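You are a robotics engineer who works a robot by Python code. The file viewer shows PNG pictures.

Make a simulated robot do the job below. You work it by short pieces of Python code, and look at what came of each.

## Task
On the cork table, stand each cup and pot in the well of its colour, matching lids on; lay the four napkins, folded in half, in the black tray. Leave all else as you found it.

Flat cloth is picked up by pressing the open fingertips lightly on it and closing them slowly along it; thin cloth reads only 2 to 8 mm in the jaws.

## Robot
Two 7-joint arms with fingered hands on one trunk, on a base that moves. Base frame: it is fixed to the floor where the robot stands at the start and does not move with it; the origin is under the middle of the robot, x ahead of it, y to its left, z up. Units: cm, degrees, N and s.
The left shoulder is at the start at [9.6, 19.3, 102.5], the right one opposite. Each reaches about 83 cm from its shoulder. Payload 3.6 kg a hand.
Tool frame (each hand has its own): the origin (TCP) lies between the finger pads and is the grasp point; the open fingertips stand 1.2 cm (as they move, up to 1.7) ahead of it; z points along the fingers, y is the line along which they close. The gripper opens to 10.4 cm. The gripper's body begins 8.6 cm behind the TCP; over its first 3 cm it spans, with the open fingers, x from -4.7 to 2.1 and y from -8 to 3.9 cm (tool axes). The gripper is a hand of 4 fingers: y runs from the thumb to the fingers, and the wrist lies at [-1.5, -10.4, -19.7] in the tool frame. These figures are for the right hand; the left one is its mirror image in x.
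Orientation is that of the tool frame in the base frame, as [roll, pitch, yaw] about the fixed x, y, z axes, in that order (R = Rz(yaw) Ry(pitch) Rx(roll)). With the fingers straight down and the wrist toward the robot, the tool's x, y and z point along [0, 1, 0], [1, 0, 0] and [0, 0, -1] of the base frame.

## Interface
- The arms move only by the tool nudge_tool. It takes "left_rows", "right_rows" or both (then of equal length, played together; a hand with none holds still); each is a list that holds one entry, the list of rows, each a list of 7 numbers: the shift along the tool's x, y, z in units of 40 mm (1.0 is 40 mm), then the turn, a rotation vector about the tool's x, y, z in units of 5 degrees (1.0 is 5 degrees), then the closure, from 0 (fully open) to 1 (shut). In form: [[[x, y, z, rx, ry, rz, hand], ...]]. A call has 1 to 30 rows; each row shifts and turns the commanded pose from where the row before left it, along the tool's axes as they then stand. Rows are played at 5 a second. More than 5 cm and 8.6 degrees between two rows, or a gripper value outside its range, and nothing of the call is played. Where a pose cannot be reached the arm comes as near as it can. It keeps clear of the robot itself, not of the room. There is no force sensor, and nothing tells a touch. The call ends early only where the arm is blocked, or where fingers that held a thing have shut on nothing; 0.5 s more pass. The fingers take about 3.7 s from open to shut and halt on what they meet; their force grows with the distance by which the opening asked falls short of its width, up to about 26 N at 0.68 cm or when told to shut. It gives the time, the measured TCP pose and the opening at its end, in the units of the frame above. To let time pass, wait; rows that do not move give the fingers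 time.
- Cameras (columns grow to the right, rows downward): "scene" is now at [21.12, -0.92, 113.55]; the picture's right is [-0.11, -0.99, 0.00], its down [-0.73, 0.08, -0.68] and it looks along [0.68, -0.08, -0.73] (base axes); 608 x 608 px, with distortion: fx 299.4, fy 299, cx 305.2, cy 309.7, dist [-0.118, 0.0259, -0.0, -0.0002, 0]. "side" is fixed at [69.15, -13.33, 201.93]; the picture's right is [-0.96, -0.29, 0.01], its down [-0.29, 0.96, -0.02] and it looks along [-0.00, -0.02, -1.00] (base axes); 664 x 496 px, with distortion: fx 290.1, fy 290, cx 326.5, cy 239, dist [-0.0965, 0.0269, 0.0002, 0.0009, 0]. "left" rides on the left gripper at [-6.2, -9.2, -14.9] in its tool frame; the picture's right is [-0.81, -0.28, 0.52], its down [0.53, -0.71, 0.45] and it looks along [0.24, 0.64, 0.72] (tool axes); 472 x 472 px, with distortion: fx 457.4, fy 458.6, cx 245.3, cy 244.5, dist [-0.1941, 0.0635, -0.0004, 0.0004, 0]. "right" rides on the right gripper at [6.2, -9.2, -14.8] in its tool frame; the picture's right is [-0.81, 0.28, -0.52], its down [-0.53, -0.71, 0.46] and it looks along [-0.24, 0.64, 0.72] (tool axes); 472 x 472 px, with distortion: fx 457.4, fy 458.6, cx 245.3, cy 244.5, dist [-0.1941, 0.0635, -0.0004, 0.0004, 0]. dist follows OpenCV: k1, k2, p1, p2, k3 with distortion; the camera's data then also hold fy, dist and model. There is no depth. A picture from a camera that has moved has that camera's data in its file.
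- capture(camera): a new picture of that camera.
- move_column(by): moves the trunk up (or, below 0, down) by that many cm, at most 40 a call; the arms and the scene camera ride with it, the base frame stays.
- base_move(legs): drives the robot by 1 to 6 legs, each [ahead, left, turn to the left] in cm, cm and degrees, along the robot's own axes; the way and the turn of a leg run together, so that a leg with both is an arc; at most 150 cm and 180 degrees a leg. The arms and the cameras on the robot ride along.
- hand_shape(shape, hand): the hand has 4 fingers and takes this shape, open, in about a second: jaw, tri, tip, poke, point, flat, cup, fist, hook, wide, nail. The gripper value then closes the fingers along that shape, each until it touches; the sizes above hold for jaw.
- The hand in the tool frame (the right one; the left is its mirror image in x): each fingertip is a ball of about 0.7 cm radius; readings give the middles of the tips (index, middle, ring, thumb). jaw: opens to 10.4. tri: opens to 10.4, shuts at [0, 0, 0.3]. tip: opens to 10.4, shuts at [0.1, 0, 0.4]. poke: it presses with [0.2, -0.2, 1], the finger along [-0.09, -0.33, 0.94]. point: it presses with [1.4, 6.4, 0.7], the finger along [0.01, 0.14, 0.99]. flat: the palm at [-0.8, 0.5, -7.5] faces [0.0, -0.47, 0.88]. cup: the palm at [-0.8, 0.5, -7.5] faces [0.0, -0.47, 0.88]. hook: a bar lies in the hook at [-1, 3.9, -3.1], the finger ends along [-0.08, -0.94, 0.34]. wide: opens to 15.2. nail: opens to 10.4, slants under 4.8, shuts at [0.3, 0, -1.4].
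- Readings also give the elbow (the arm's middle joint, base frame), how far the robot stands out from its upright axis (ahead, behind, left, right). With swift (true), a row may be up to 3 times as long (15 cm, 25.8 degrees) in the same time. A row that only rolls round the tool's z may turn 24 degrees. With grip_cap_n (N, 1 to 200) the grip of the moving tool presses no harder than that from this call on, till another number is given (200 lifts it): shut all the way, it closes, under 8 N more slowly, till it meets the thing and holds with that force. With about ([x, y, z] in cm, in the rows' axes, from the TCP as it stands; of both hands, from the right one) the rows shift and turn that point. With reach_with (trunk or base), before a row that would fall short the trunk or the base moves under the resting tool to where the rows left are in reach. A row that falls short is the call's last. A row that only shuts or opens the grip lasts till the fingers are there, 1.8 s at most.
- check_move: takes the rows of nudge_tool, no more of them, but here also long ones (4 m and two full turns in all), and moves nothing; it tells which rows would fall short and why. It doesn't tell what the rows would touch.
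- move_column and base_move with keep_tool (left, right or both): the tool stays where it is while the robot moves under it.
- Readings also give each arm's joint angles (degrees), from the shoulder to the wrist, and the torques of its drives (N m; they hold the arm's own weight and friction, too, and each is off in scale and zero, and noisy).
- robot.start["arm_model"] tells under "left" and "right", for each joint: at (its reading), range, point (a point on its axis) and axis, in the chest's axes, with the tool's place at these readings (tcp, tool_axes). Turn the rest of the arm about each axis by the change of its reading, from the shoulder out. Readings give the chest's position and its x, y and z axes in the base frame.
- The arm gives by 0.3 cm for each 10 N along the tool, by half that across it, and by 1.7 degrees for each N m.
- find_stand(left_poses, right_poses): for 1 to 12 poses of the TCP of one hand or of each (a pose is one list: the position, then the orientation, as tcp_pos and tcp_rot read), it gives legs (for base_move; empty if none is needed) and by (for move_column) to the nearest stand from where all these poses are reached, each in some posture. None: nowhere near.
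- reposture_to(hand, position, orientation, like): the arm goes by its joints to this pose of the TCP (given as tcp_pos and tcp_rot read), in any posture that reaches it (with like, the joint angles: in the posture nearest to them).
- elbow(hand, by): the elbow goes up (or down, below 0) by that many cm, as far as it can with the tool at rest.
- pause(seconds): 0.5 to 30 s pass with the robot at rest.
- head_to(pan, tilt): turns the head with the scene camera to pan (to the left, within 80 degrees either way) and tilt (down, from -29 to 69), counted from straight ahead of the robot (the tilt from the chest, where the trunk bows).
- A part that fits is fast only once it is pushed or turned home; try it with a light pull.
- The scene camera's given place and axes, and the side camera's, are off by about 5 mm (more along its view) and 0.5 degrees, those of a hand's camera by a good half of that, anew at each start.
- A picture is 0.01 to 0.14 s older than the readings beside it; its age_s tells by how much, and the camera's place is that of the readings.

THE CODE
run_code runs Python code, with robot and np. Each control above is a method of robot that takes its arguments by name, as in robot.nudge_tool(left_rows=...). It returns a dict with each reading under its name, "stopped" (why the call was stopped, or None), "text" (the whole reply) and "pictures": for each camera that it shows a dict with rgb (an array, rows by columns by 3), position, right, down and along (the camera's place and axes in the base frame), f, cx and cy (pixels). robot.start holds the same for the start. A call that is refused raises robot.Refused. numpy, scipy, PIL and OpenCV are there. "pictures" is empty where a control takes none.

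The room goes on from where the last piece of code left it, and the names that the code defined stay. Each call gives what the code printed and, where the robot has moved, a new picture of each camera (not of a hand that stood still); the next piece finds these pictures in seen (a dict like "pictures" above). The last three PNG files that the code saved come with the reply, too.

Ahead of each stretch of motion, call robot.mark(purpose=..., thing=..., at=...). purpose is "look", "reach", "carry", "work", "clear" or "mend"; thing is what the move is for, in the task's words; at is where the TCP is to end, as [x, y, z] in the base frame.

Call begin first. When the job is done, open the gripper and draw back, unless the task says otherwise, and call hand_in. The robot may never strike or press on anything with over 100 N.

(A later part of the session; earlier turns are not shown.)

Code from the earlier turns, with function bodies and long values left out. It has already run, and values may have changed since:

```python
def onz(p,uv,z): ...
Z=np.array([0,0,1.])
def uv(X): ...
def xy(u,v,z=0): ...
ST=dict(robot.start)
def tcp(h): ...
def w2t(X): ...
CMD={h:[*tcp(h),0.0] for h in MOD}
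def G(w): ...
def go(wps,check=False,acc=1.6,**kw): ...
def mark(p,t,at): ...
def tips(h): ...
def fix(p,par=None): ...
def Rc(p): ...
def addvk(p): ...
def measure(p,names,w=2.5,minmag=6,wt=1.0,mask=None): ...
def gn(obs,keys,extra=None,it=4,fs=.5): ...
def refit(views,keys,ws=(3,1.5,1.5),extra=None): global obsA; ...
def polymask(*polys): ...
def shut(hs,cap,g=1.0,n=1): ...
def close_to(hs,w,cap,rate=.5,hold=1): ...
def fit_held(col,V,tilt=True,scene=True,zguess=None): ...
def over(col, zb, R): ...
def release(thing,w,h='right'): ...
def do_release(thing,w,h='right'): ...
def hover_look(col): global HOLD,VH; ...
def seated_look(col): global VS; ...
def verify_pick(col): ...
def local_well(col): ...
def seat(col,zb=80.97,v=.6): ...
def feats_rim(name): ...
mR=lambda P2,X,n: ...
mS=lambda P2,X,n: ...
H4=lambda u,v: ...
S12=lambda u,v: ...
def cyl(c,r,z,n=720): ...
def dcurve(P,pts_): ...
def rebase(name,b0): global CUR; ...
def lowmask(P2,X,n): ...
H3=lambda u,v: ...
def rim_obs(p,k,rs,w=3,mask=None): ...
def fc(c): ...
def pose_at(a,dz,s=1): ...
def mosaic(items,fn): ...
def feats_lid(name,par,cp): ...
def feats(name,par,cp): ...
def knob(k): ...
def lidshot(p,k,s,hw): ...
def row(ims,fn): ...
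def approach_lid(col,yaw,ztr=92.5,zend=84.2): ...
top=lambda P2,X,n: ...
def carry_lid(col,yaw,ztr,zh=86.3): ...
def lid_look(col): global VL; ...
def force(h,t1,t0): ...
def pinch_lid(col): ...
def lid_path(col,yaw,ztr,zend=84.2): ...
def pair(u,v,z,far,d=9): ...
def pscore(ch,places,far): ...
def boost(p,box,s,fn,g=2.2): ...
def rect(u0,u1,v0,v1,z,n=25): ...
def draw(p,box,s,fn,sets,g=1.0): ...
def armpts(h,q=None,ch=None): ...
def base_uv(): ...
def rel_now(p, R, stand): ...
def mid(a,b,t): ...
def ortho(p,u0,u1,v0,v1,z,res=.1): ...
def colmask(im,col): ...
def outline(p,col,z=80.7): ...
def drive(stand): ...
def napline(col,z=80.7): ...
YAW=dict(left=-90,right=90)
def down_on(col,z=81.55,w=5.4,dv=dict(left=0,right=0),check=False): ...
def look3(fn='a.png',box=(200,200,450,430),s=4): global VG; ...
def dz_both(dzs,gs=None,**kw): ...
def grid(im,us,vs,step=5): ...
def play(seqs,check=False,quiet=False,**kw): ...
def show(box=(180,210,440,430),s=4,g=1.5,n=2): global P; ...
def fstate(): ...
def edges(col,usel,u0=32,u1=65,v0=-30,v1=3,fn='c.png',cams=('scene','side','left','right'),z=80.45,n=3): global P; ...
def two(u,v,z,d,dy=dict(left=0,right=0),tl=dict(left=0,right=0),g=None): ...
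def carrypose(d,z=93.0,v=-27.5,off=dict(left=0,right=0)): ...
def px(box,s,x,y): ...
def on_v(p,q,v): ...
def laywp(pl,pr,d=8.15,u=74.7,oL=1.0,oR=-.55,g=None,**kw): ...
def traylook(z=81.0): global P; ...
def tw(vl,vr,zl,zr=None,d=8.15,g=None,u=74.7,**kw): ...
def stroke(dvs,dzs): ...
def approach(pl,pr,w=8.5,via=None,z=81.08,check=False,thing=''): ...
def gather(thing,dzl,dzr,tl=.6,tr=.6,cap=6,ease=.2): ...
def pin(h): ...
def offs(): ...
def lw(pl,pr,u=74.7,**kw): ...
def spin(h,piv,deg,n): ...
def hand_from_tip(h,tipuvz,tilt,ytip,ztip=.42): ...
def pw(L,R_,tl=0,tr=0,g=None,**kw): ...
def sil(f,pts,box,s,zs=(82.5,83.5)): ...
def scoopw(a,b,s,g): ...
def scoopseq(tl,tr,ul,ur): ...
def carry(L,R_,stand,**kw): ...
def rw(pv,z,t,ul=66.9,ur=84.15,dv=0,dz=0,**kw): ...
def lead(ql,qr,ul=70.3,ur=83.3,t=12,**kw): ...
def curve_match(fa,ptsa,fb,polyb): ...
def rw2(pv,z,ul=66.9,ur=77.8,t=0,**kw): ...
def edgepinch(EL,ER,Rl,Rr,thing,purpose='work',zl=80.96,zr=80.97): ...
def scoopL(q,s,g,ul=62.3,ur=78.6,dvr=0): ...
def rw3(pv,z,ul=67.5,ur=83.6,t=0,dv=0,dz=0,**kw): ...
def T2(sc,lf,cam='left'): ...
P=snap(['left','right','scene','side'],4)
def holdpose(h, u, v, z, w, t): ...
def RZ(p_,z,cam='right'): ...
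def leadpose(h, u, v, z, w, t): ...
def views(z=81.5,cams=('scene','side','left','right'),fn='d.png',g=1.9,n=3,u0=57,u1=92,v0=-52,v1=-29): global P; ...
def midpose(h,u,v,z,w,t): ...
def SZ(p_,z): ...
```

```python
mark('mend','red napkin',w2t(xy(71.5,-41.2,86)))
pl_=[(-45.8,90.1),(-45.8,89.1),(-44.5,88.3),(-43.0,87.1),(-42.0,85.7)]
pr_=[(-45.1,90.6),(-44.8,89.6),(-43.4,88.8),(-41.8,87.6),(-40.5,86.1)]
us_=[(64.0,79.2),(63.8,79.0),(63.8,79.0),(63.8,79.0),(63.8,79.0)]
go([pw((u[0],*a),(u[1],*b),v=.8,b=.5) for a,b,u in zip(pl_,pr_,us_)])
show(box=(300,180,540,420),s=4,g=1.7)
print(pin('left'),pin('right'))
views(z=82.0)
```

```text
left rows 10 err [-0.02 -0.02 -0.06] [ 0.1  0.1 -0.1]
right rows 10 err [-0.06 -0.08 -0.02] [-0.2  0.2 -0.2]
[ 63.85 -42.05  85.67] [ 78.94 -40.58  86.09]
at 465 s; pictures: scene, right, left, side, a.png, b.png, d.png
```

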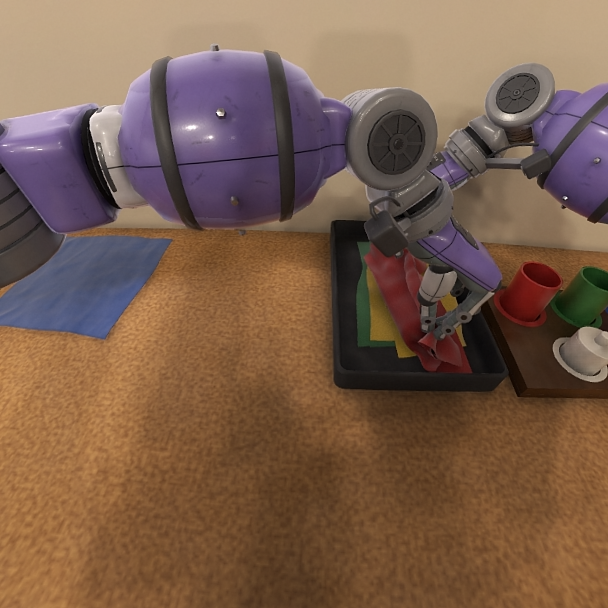

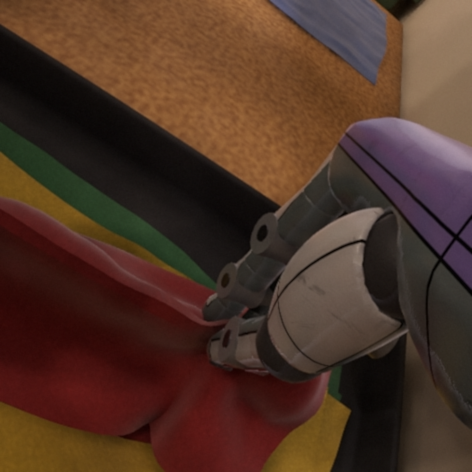

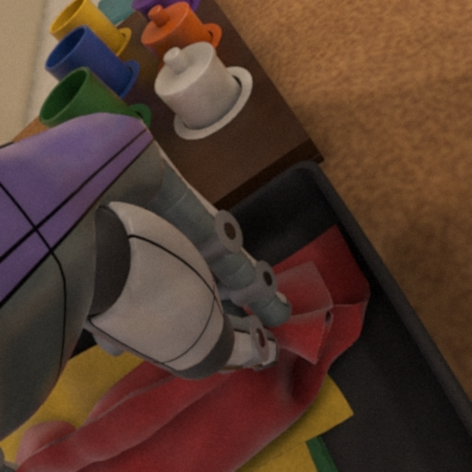

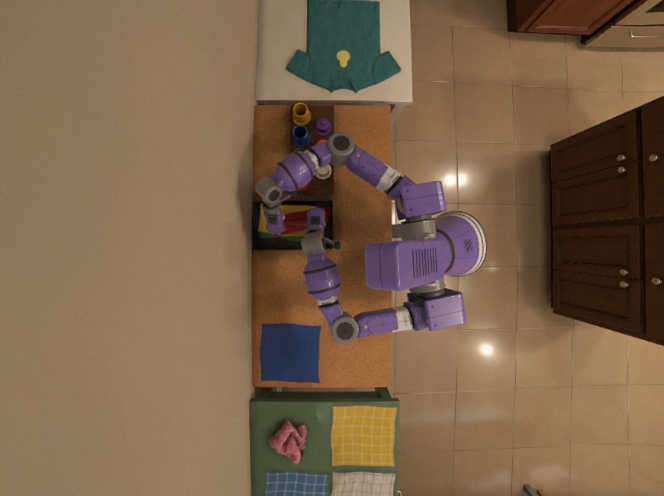

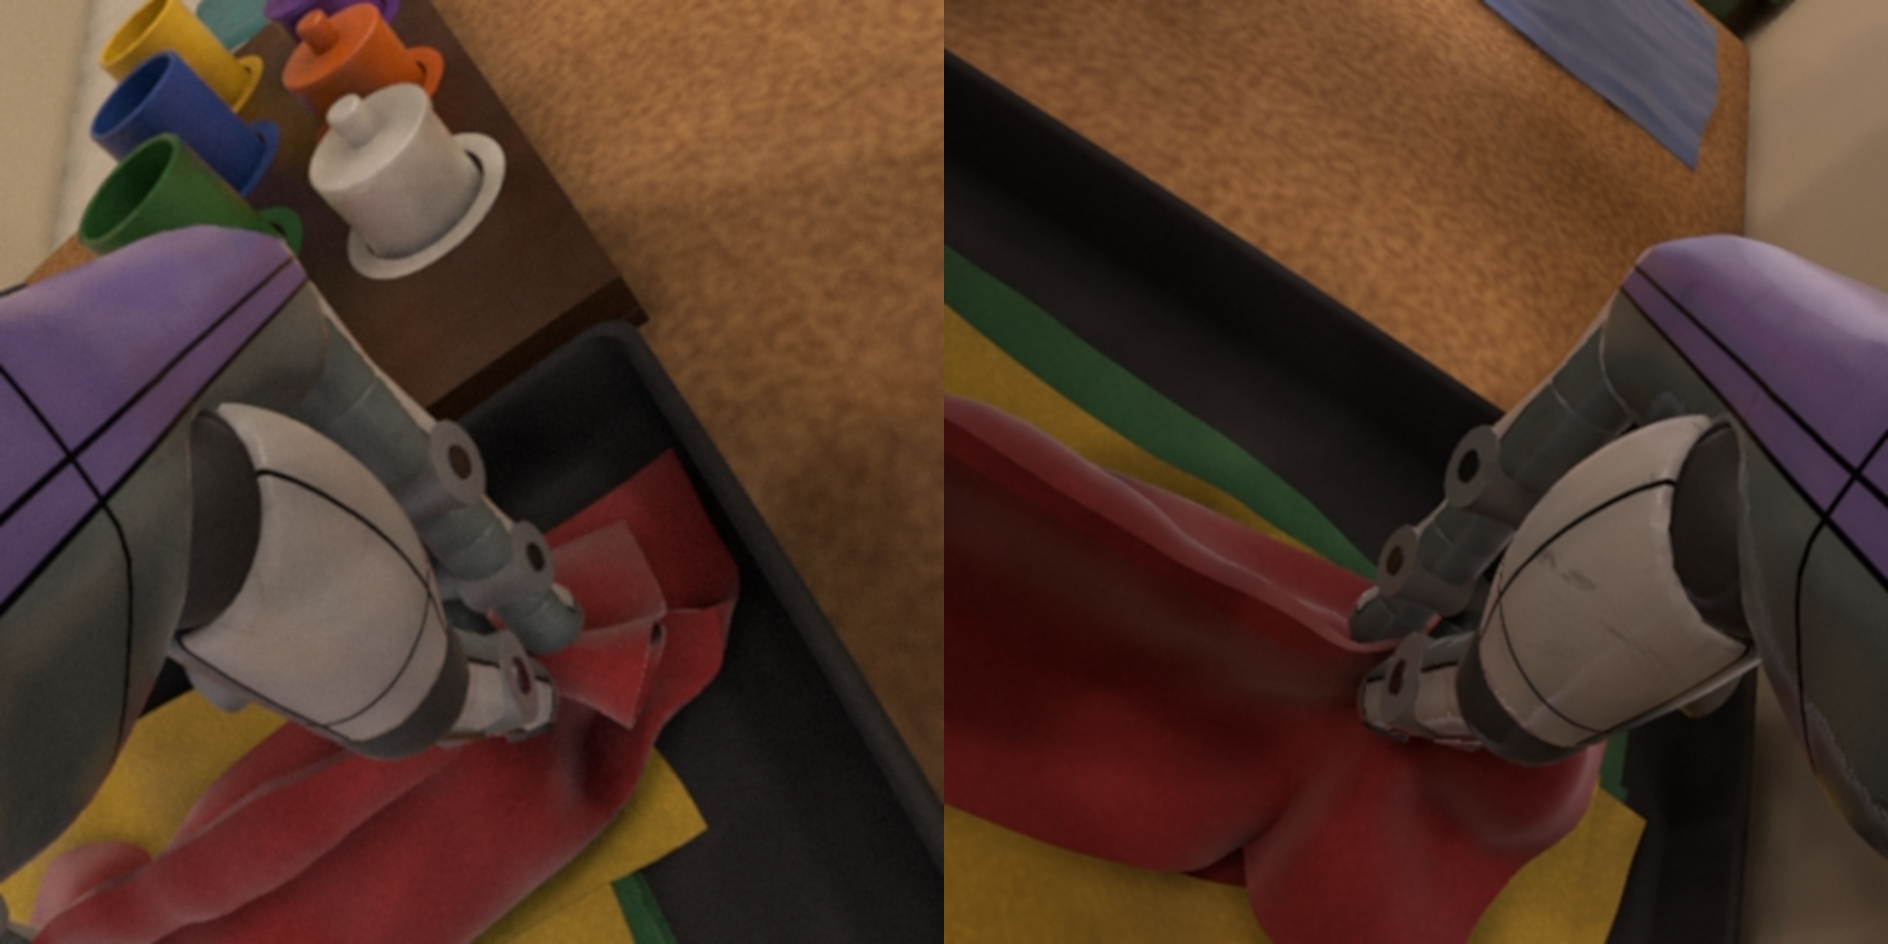

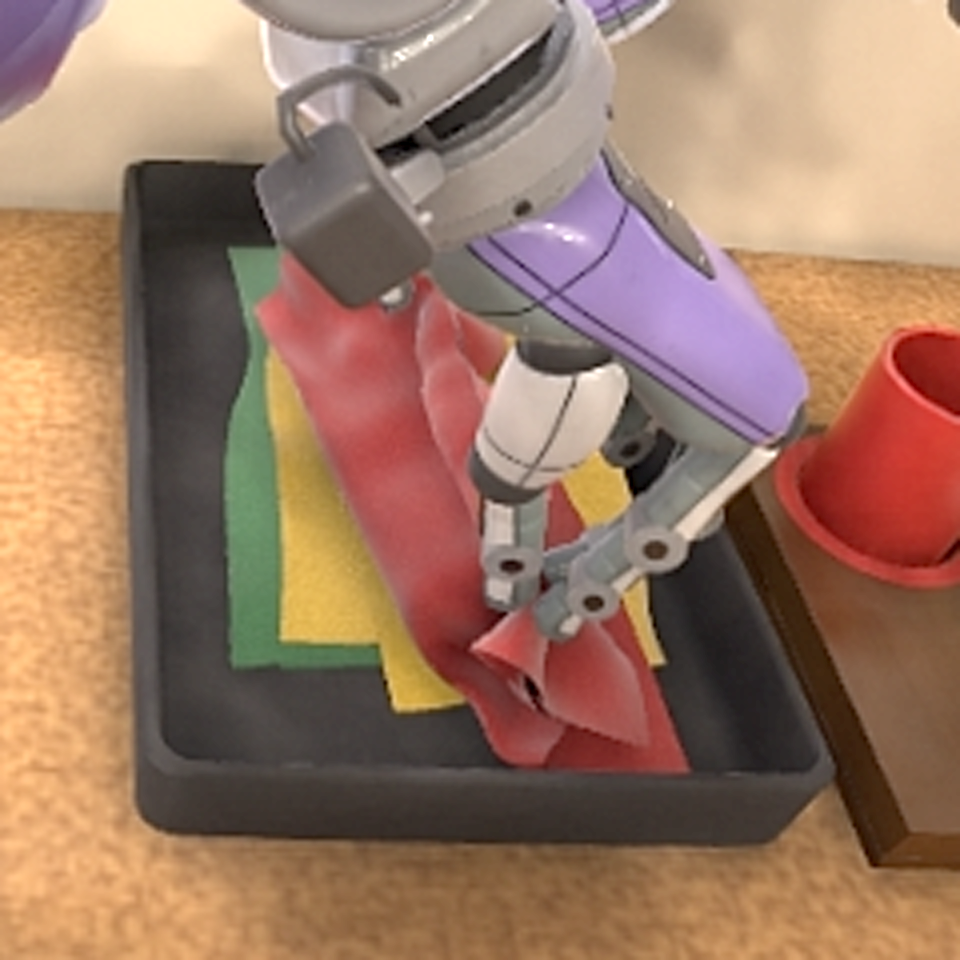

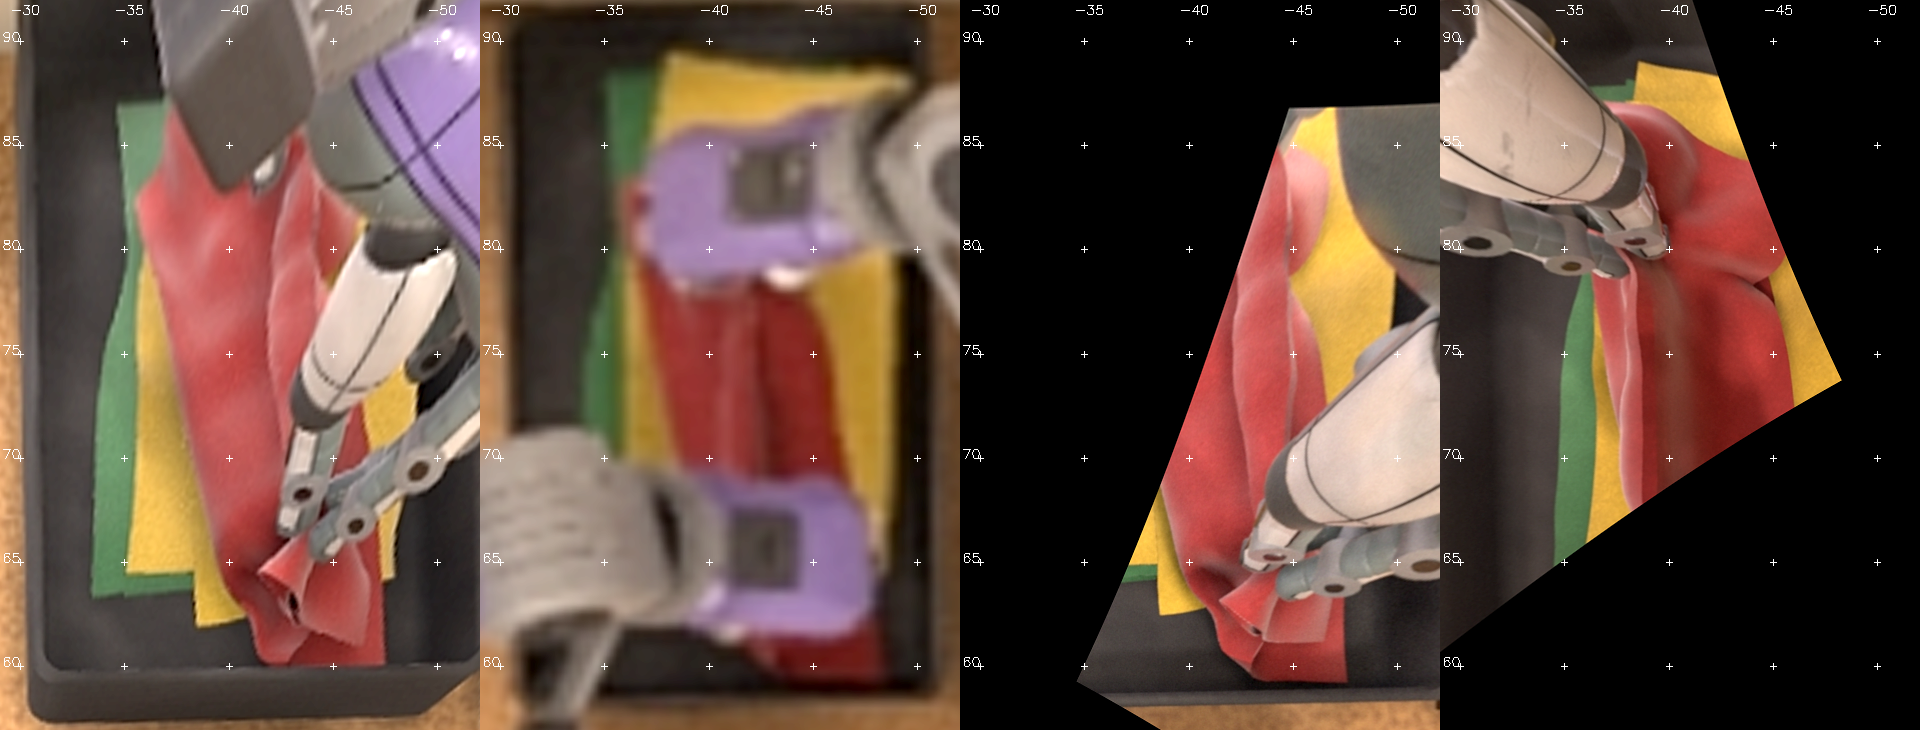

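```python
mark('mend','red napkin',w2t(xy(71.4,-40.5,85)))
go([pw((63.7,-41.3,84.6),(78.9,-39.7,85.0),v=.7)])
mark('clear','red napkin',w2t(xy(72,-41.5,88)))
rows={}
for h in YAW:
    p,R,g=CMD[h]
    gs=[G(1.2),G(2.2),G(3.2),G(4.0),G(4.0)]
    rows[h]=[(p+.02*i*Z,R,gg) for i,gg in enumerate(gs)]
play(rows)
go([pw((63.8,-41.1,86.0),(78.9,-39.5,86.4),v=.7,b=.6),pw((64.8,-41.6,88.3),(79.0,-40.2,88.6),v=1.5)])
show(box=(300,180,540,420),s=4,g=1.7)
views(z=82.0)
```

```text
left rows 2 err [-0.03 -0.01  0.03] [ 0.2  0.2 -0.1]
right rows 2 err [-0.02 -0.06  0.02] [-0.2  0.2 -0.2]
left rows 5 err [-0.05 -0.01 -0.05] [ 0.2  0.2 -0.1]
right rows 5 err [-0.   -0.07 -0.06] [-0.2  0.2 -0.2]
left rows 4 err [-0.04 -0.05  0.03] [ 0.1  0.2 -0.1]
right rows 4 err [ 0.02 -0.08 -0.03] [-0.1  0.1 -0.2]
at 470 s; pictures: scene, right, left, side, a.png, b.png, d.png
```

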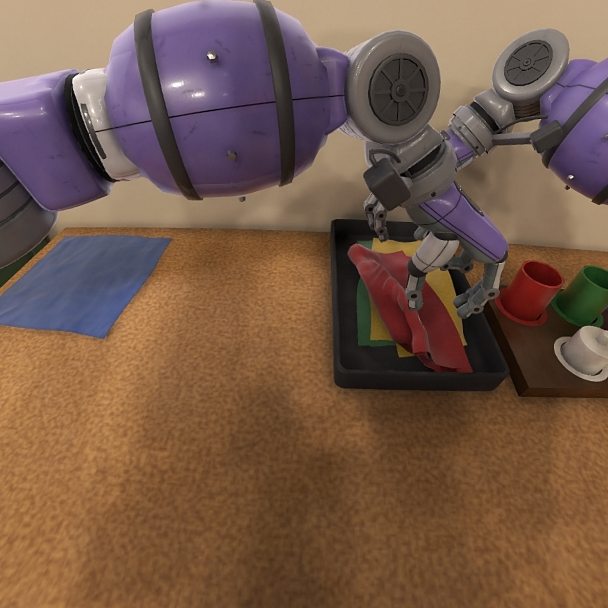

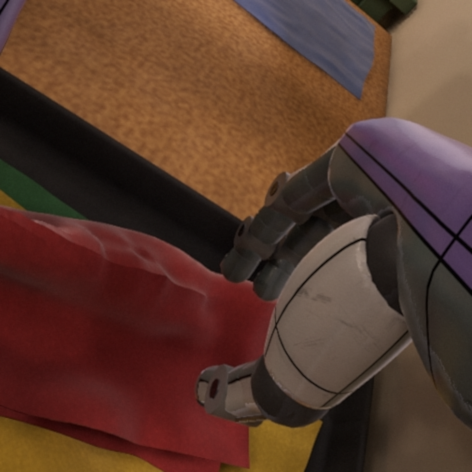

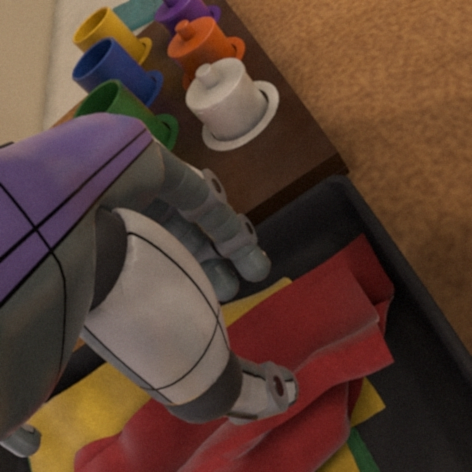

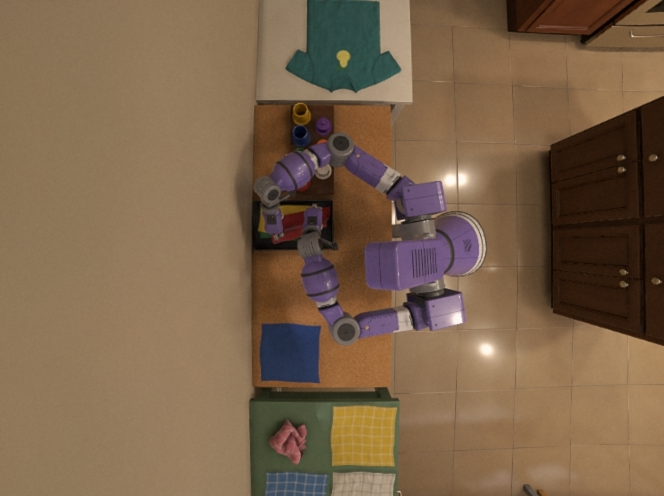

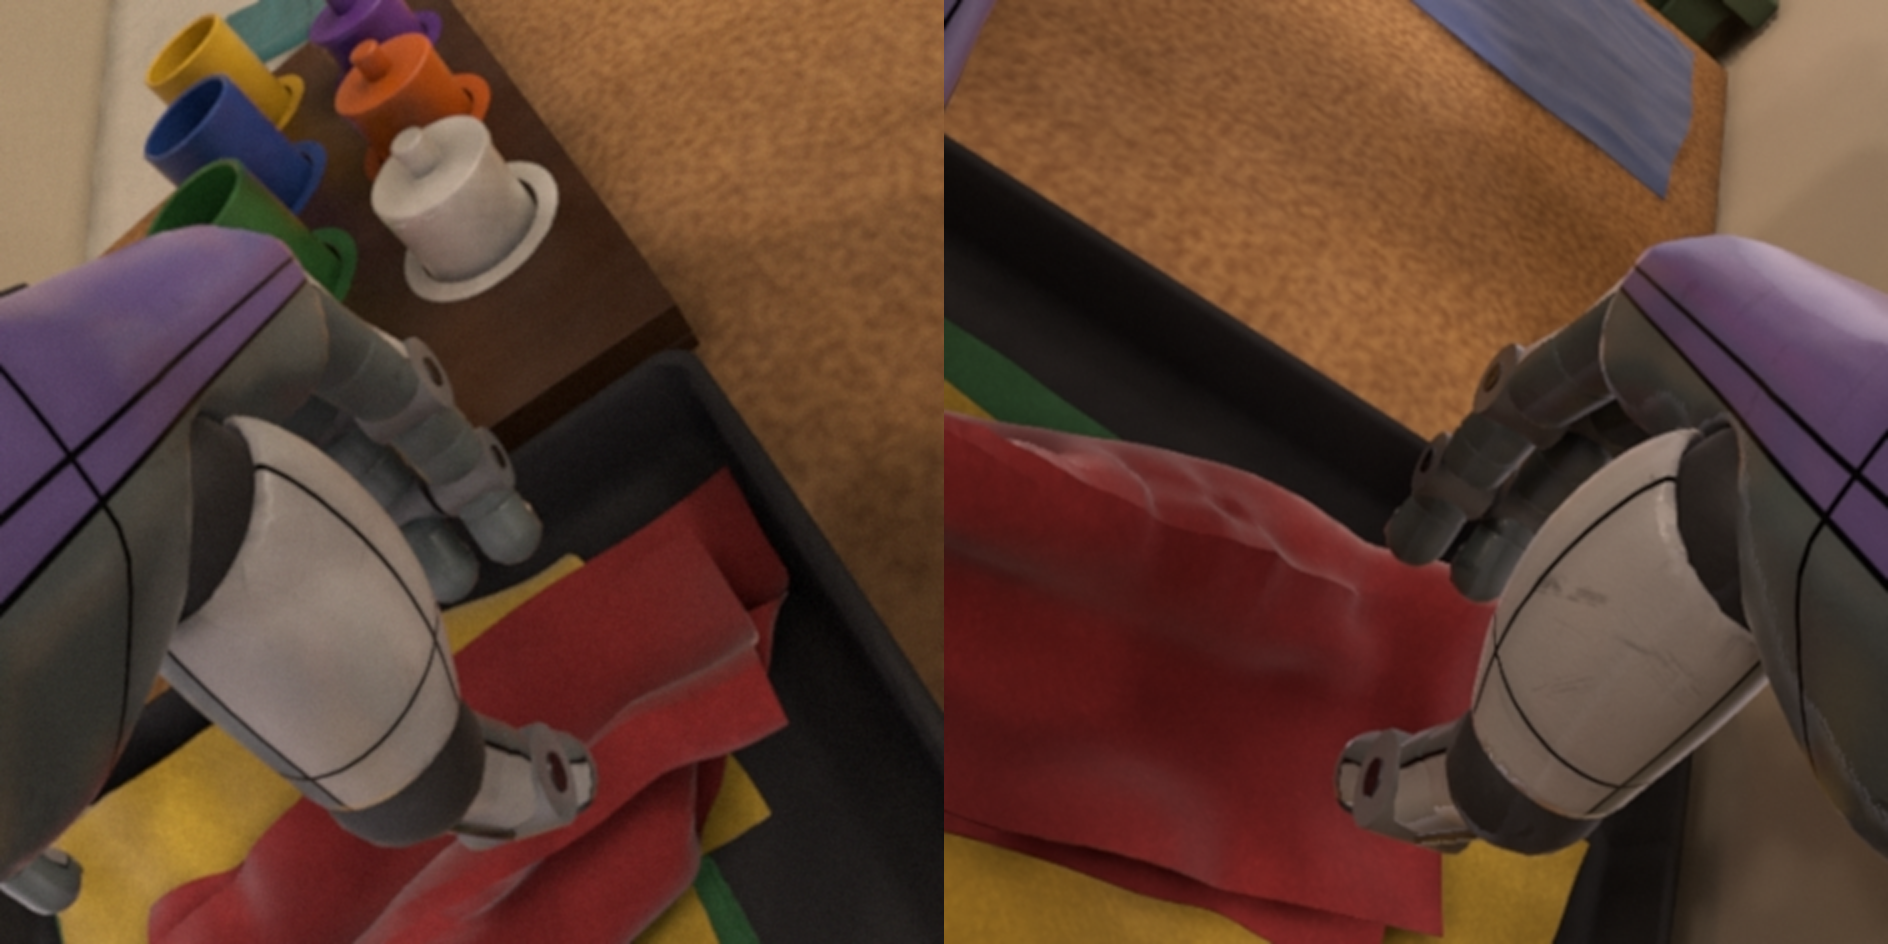

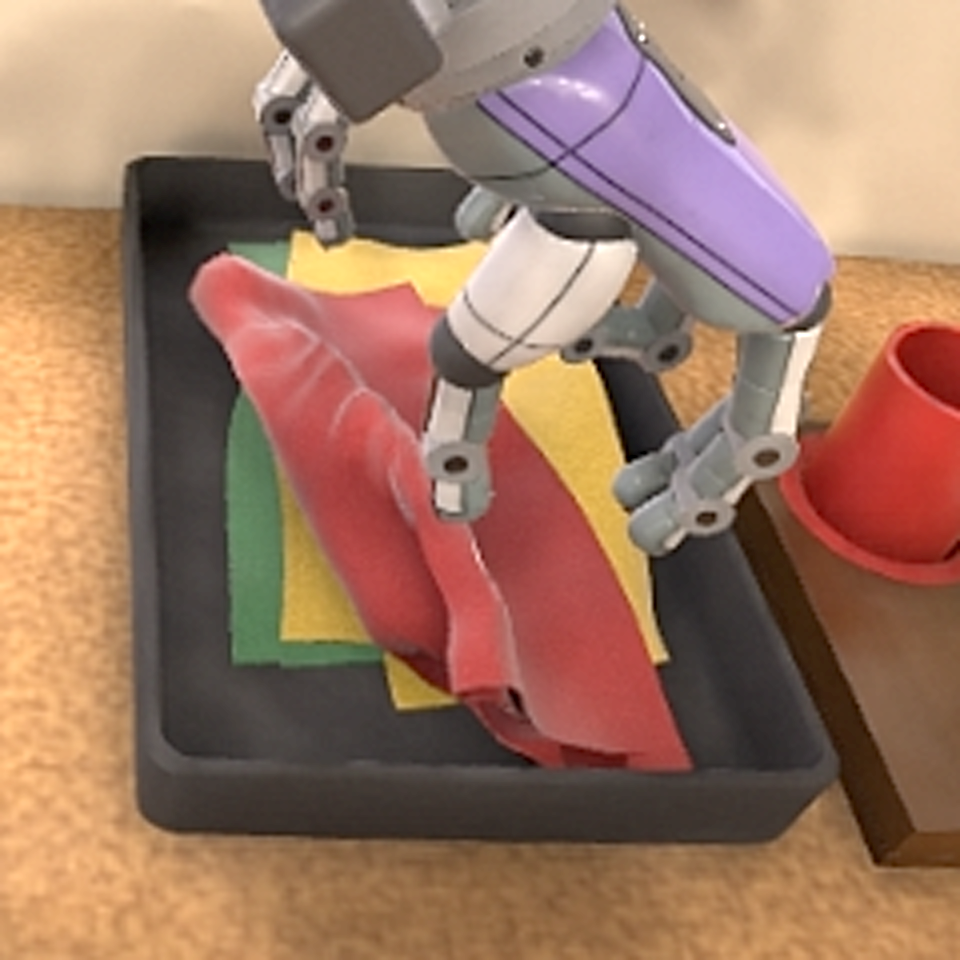

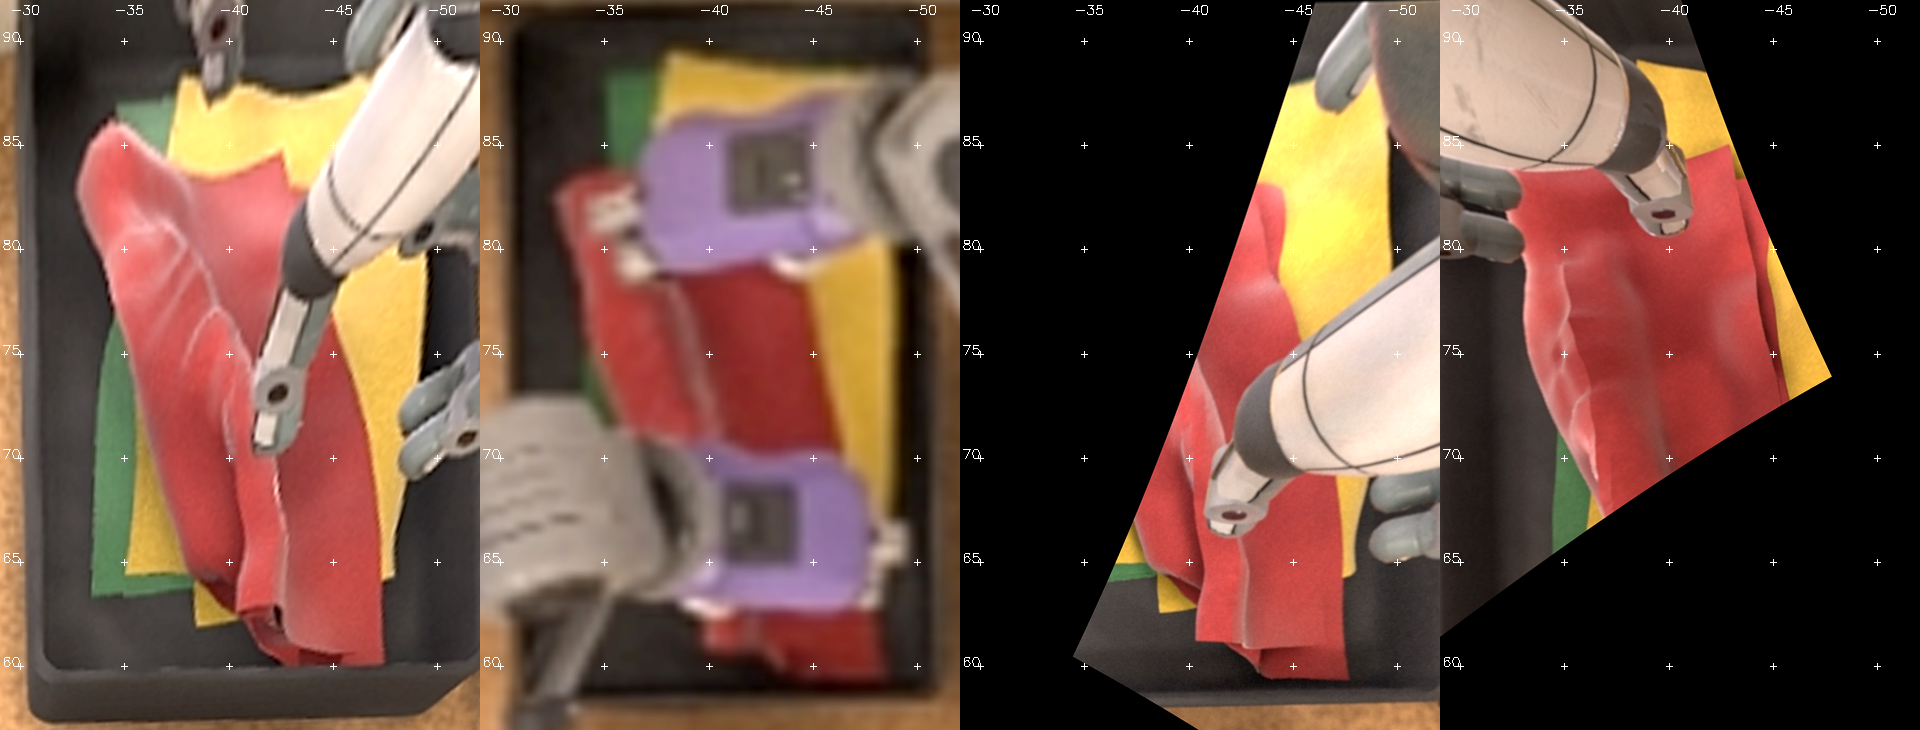

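```python
HL=(64.0,-45.7,81.62); HR=(77.6,-43.1,81.55)
def tl_(dz,w): return np.degrees(np.arcsin(dz/(w+1.45)))
mark('mend','red napkin',w2t(xy(70.8,-43,82.3)))
wps=[dict(left=holdpose('left',HL[0],HL[1]-.3,86.2,1.3,9),right=holdpose('right',HR[0],HR[1]-.3,86.4,1.3,9),v=1.1,b=1),
     dict(left=holdpose('left',HL[0],HL[1],HL[2]+.8,1.3,11),right=holdpose('right',HR[0],HR[1],HR[2]+.8,1.3,11),v=1.5),
     dict(left=holdpose('left',*HL,1.3,11),right=holdpose('right',*HR,1.3,11),v=.35)]
print(go(wps,check=True)['text'][:80])
t0={h:np.array(ST[h+'_joint torques']) for h in YAW}
go(wps)
fstate()
show(box=(300,180,540,420),s=4,g=1.7)
for h in YAW: print(h,[uv(t).round(2) for t in tips(h)])
```

```text
10 rows; every row is in reach
left fingertips at the last pose, as now bent (base frame): [[74.2, -26.5, 81.4], [75.8, -26.0, 81.4], [76.7, -23.4, 87.8], [73.4, -21.2, 82.5]]
right fingertips at the last pose, as now bent (base frame): [[84.8, -14.9, 82.2], [86.4, -14.4, 82.2], [89.3, -18.2, 87.5], [87.2, -19.7, 81.3]]
every row is in reach
left fingertips at the last pose, as now bent (base frame)
left rows 10 err [-0.08 -0.09  0.02] [-0.1  0.2 -0.1]
right rows 10 err [-0.02 -0.11  0.15] [-0.3 -0.1 -0.2]
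t 472.8 stopped None base [ 17.99 -29.97] 9.6 chest [33.71, -20.06, 103.61]
left [ 63.88 -44.6   82.31] yaw -90.1 zaxis [-0.003, 0.191, -0.982] w 1.28 q [131.0, -6.1, -92.7, 80.3, 101.6, -62.4, -15.3]
right [ 77.54 -41.91  82.32] yaw 89.8 zaxis [0.001, 0.186, -0.983] w 1.22 q [109.5, 57.9, -69.5, 83.8, 121.5, -69.3, -62.4]
left [ 1.5 -1.1  0.6] [[-0.85, 1.27, 0.36], [0.93, 1.31, 0.4], [2.49, -0.74, -5.53], [-0.01, -1.38, 0.32]] [81.72 81.66 87.87 82.26]
right [2.4 4.6 3.4] [[0.85, 1.37, 0.41], [-0.96, 1.4, 0.43], [-2.47, -0.69, -5.56], [0.04, -1.3, 0.39]] [82.17 82.16 87.66 81.7 ]
left [array([ 63.06, -45.72,  81.72]), array([ 64.84, -45.75,  81.66]), array([ 66.42, -44.87,  87.87]), array([ 63.91, -43.13,  82.26])]
right [array([ 76.73, -40.42,  82.17]), array([ 78.54, -40.4 ,  82.16]), array([ 80.04, -43.57,  87.66]), array([ 77.53, -43.05,  81.7 ])]
at 473 s; pictures: scene, right, left, side, a.png, b.png
```

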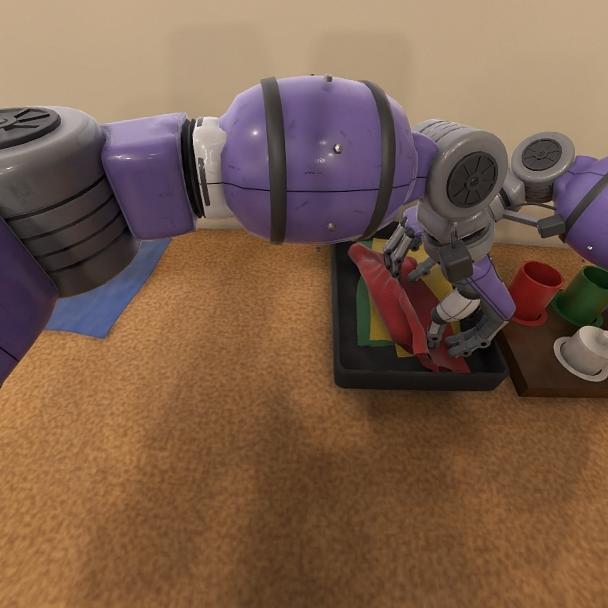

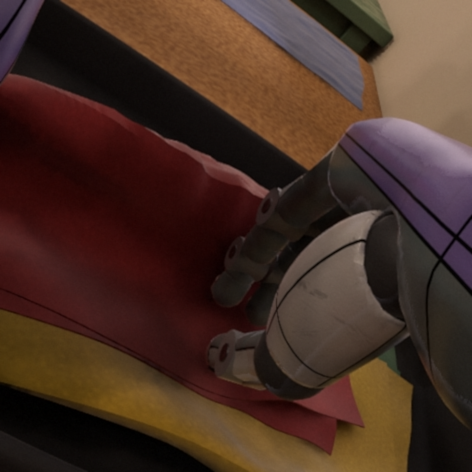

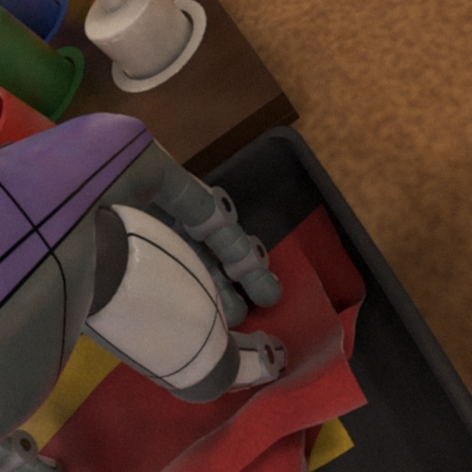

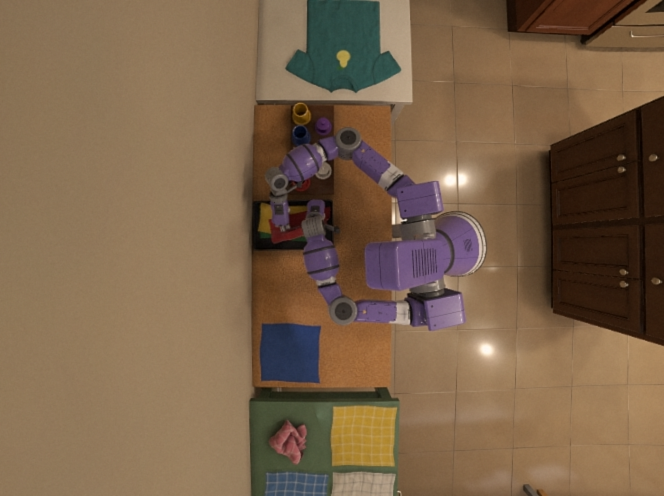

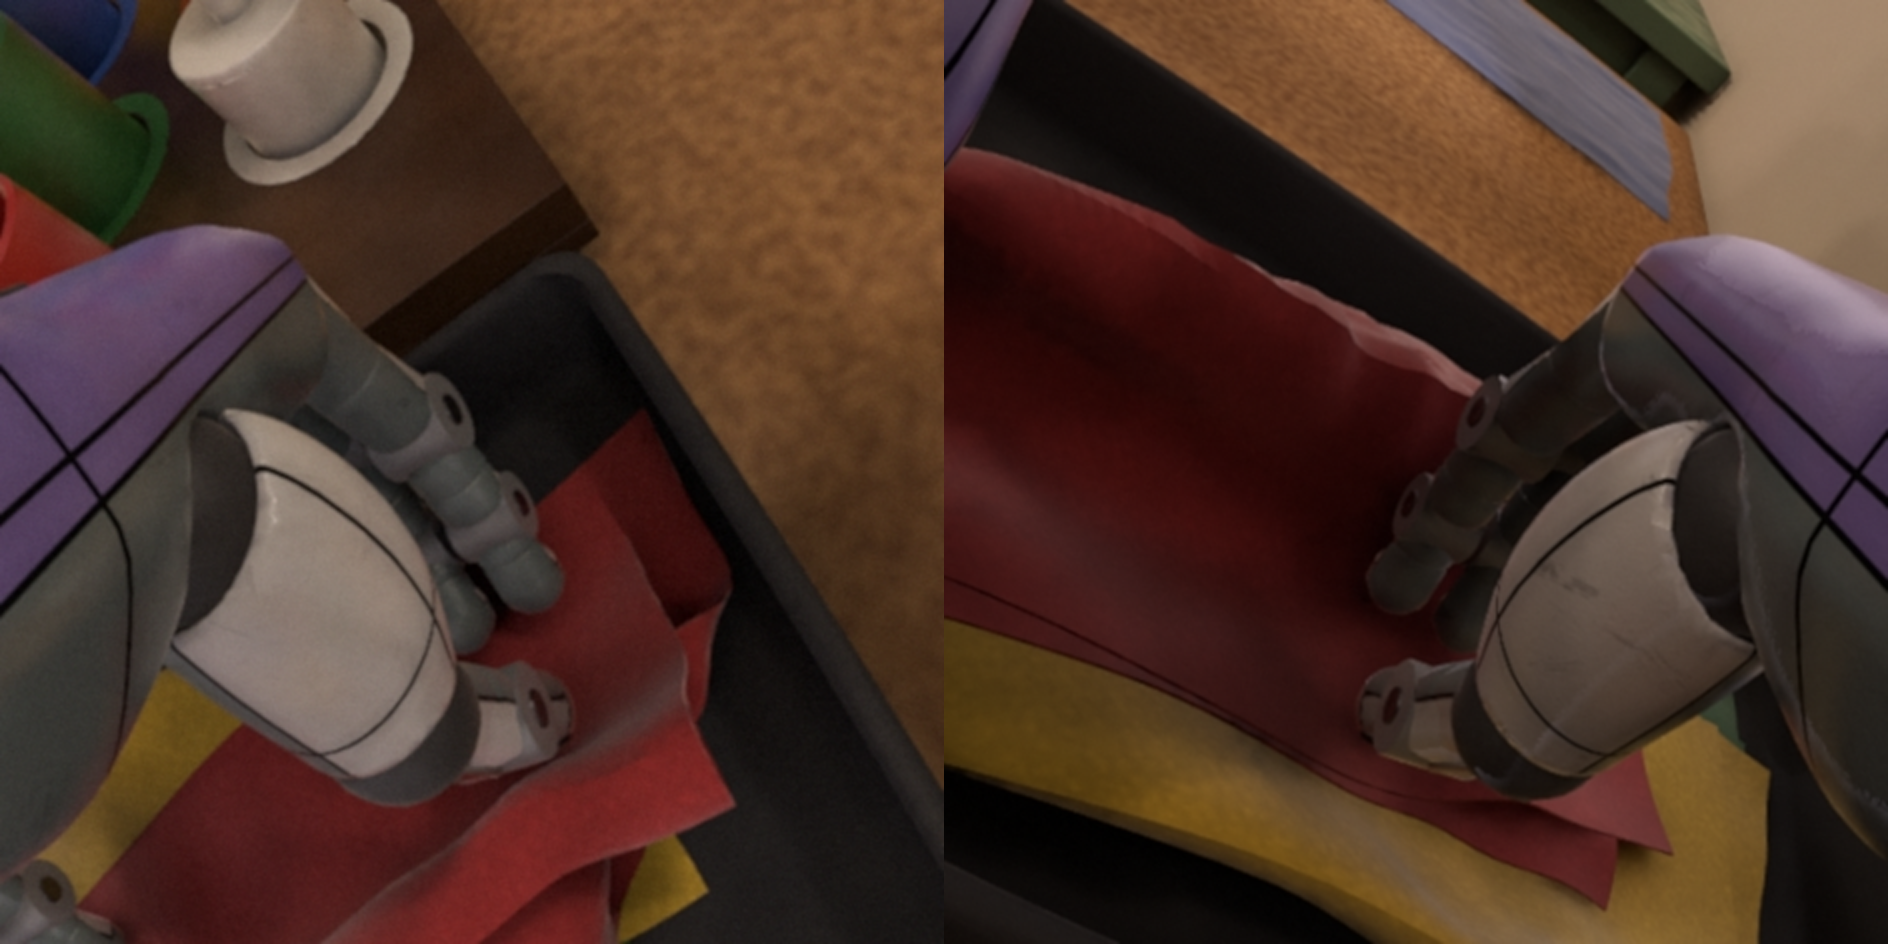

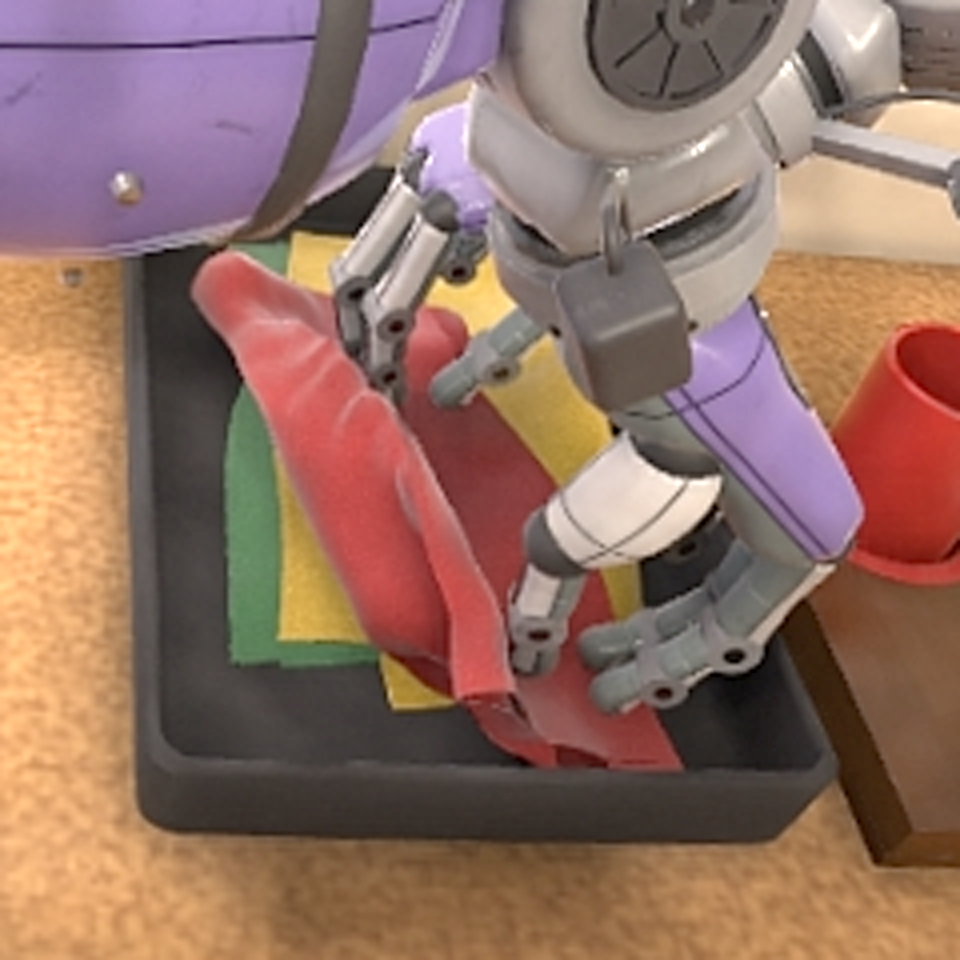

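```python
HL=(64.0,-45.7,81.42)
mark('work','red napkin',w2t(xy(70.8,-41.7,82.3)))
rows={'left':[holdpose('left',*HL,1.3,13)],'right':[holdpose('right',*HR,1.3,12)]}
for k in range(1,8):
    wl=1.3+k*.48; wr=1.3+k*.40
    rows['left'].append(holdpose('left',*HL,wl,tl_(.62+.02*k,wl))); rows['right'].append(holdpose('right',*HR,wr,tl_(.57+.04*k,wr)))
play(rows)
fstate()
show(box=(300,180,540,420),s=4,g=1.7)
for h in YAW: print(h,[uv(t).round(2) for t in tips(h)])
```

```text
left rows 8 err [-0.08 -0.    0.14] [-0.2 -0.3  0.2]
right rows 8 err [-0.04 -0.05  0.2 ] [-0.  -0.3 -0.2]
t 474.9 stopped None base [ 17.99 -29.97] 9.6 chest [33.68, -20.04, 103.61]
left [ 63.89 -42.8   82.35] yaw -89.8 zaxis [0.003, 0.12, -0.993] w 4.77 q [129.3, 0.0, -91.6, 86.6, 100.1, -59.3, -15.2]
right [ 77.53 -40.45  82.53] yaw 89.9 zaxis [0.006, 0.151, -0.988] w 4.42 q [110.9, 56.2, -70.2, 85.1, 118.4, -68.9, -58.6]
left [0.8 0.8 4.3] [[-0.88, 2.95, 0.33], [0.78, 3.55, 0.28], [2.49, -0.74, -5.53], [-0.08, -3.12, 0.28]] [81.66 81.65 87.94 82.45]
right [1.6 5.1 4.4] [[0.91, 2.76, 0.45], [-0.73, 2.76, 0.43], [-2.47, -0.69, -5.56], [-0.04, -3.32, 0.27]] [82.5  82.53 87.93 81.76]
left [array([ 63.06, -45.64,  81.66]), array([ 64.72, -46.23,  81.65]), array([ 66.39, -42.67,  87.94]), array([ 63.83, -39.62,  82.45])]
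right [array([ 76.66, -37.59,  82.5 ]), array([ 78.3 , -37.6 ,  82.53]), array([ 80.  , -41.92,  87.93]), array([ 77.6 , -43.63,  81.76])]
at 475 s; pictures: scene, right, left, side, a.png, b.png
```

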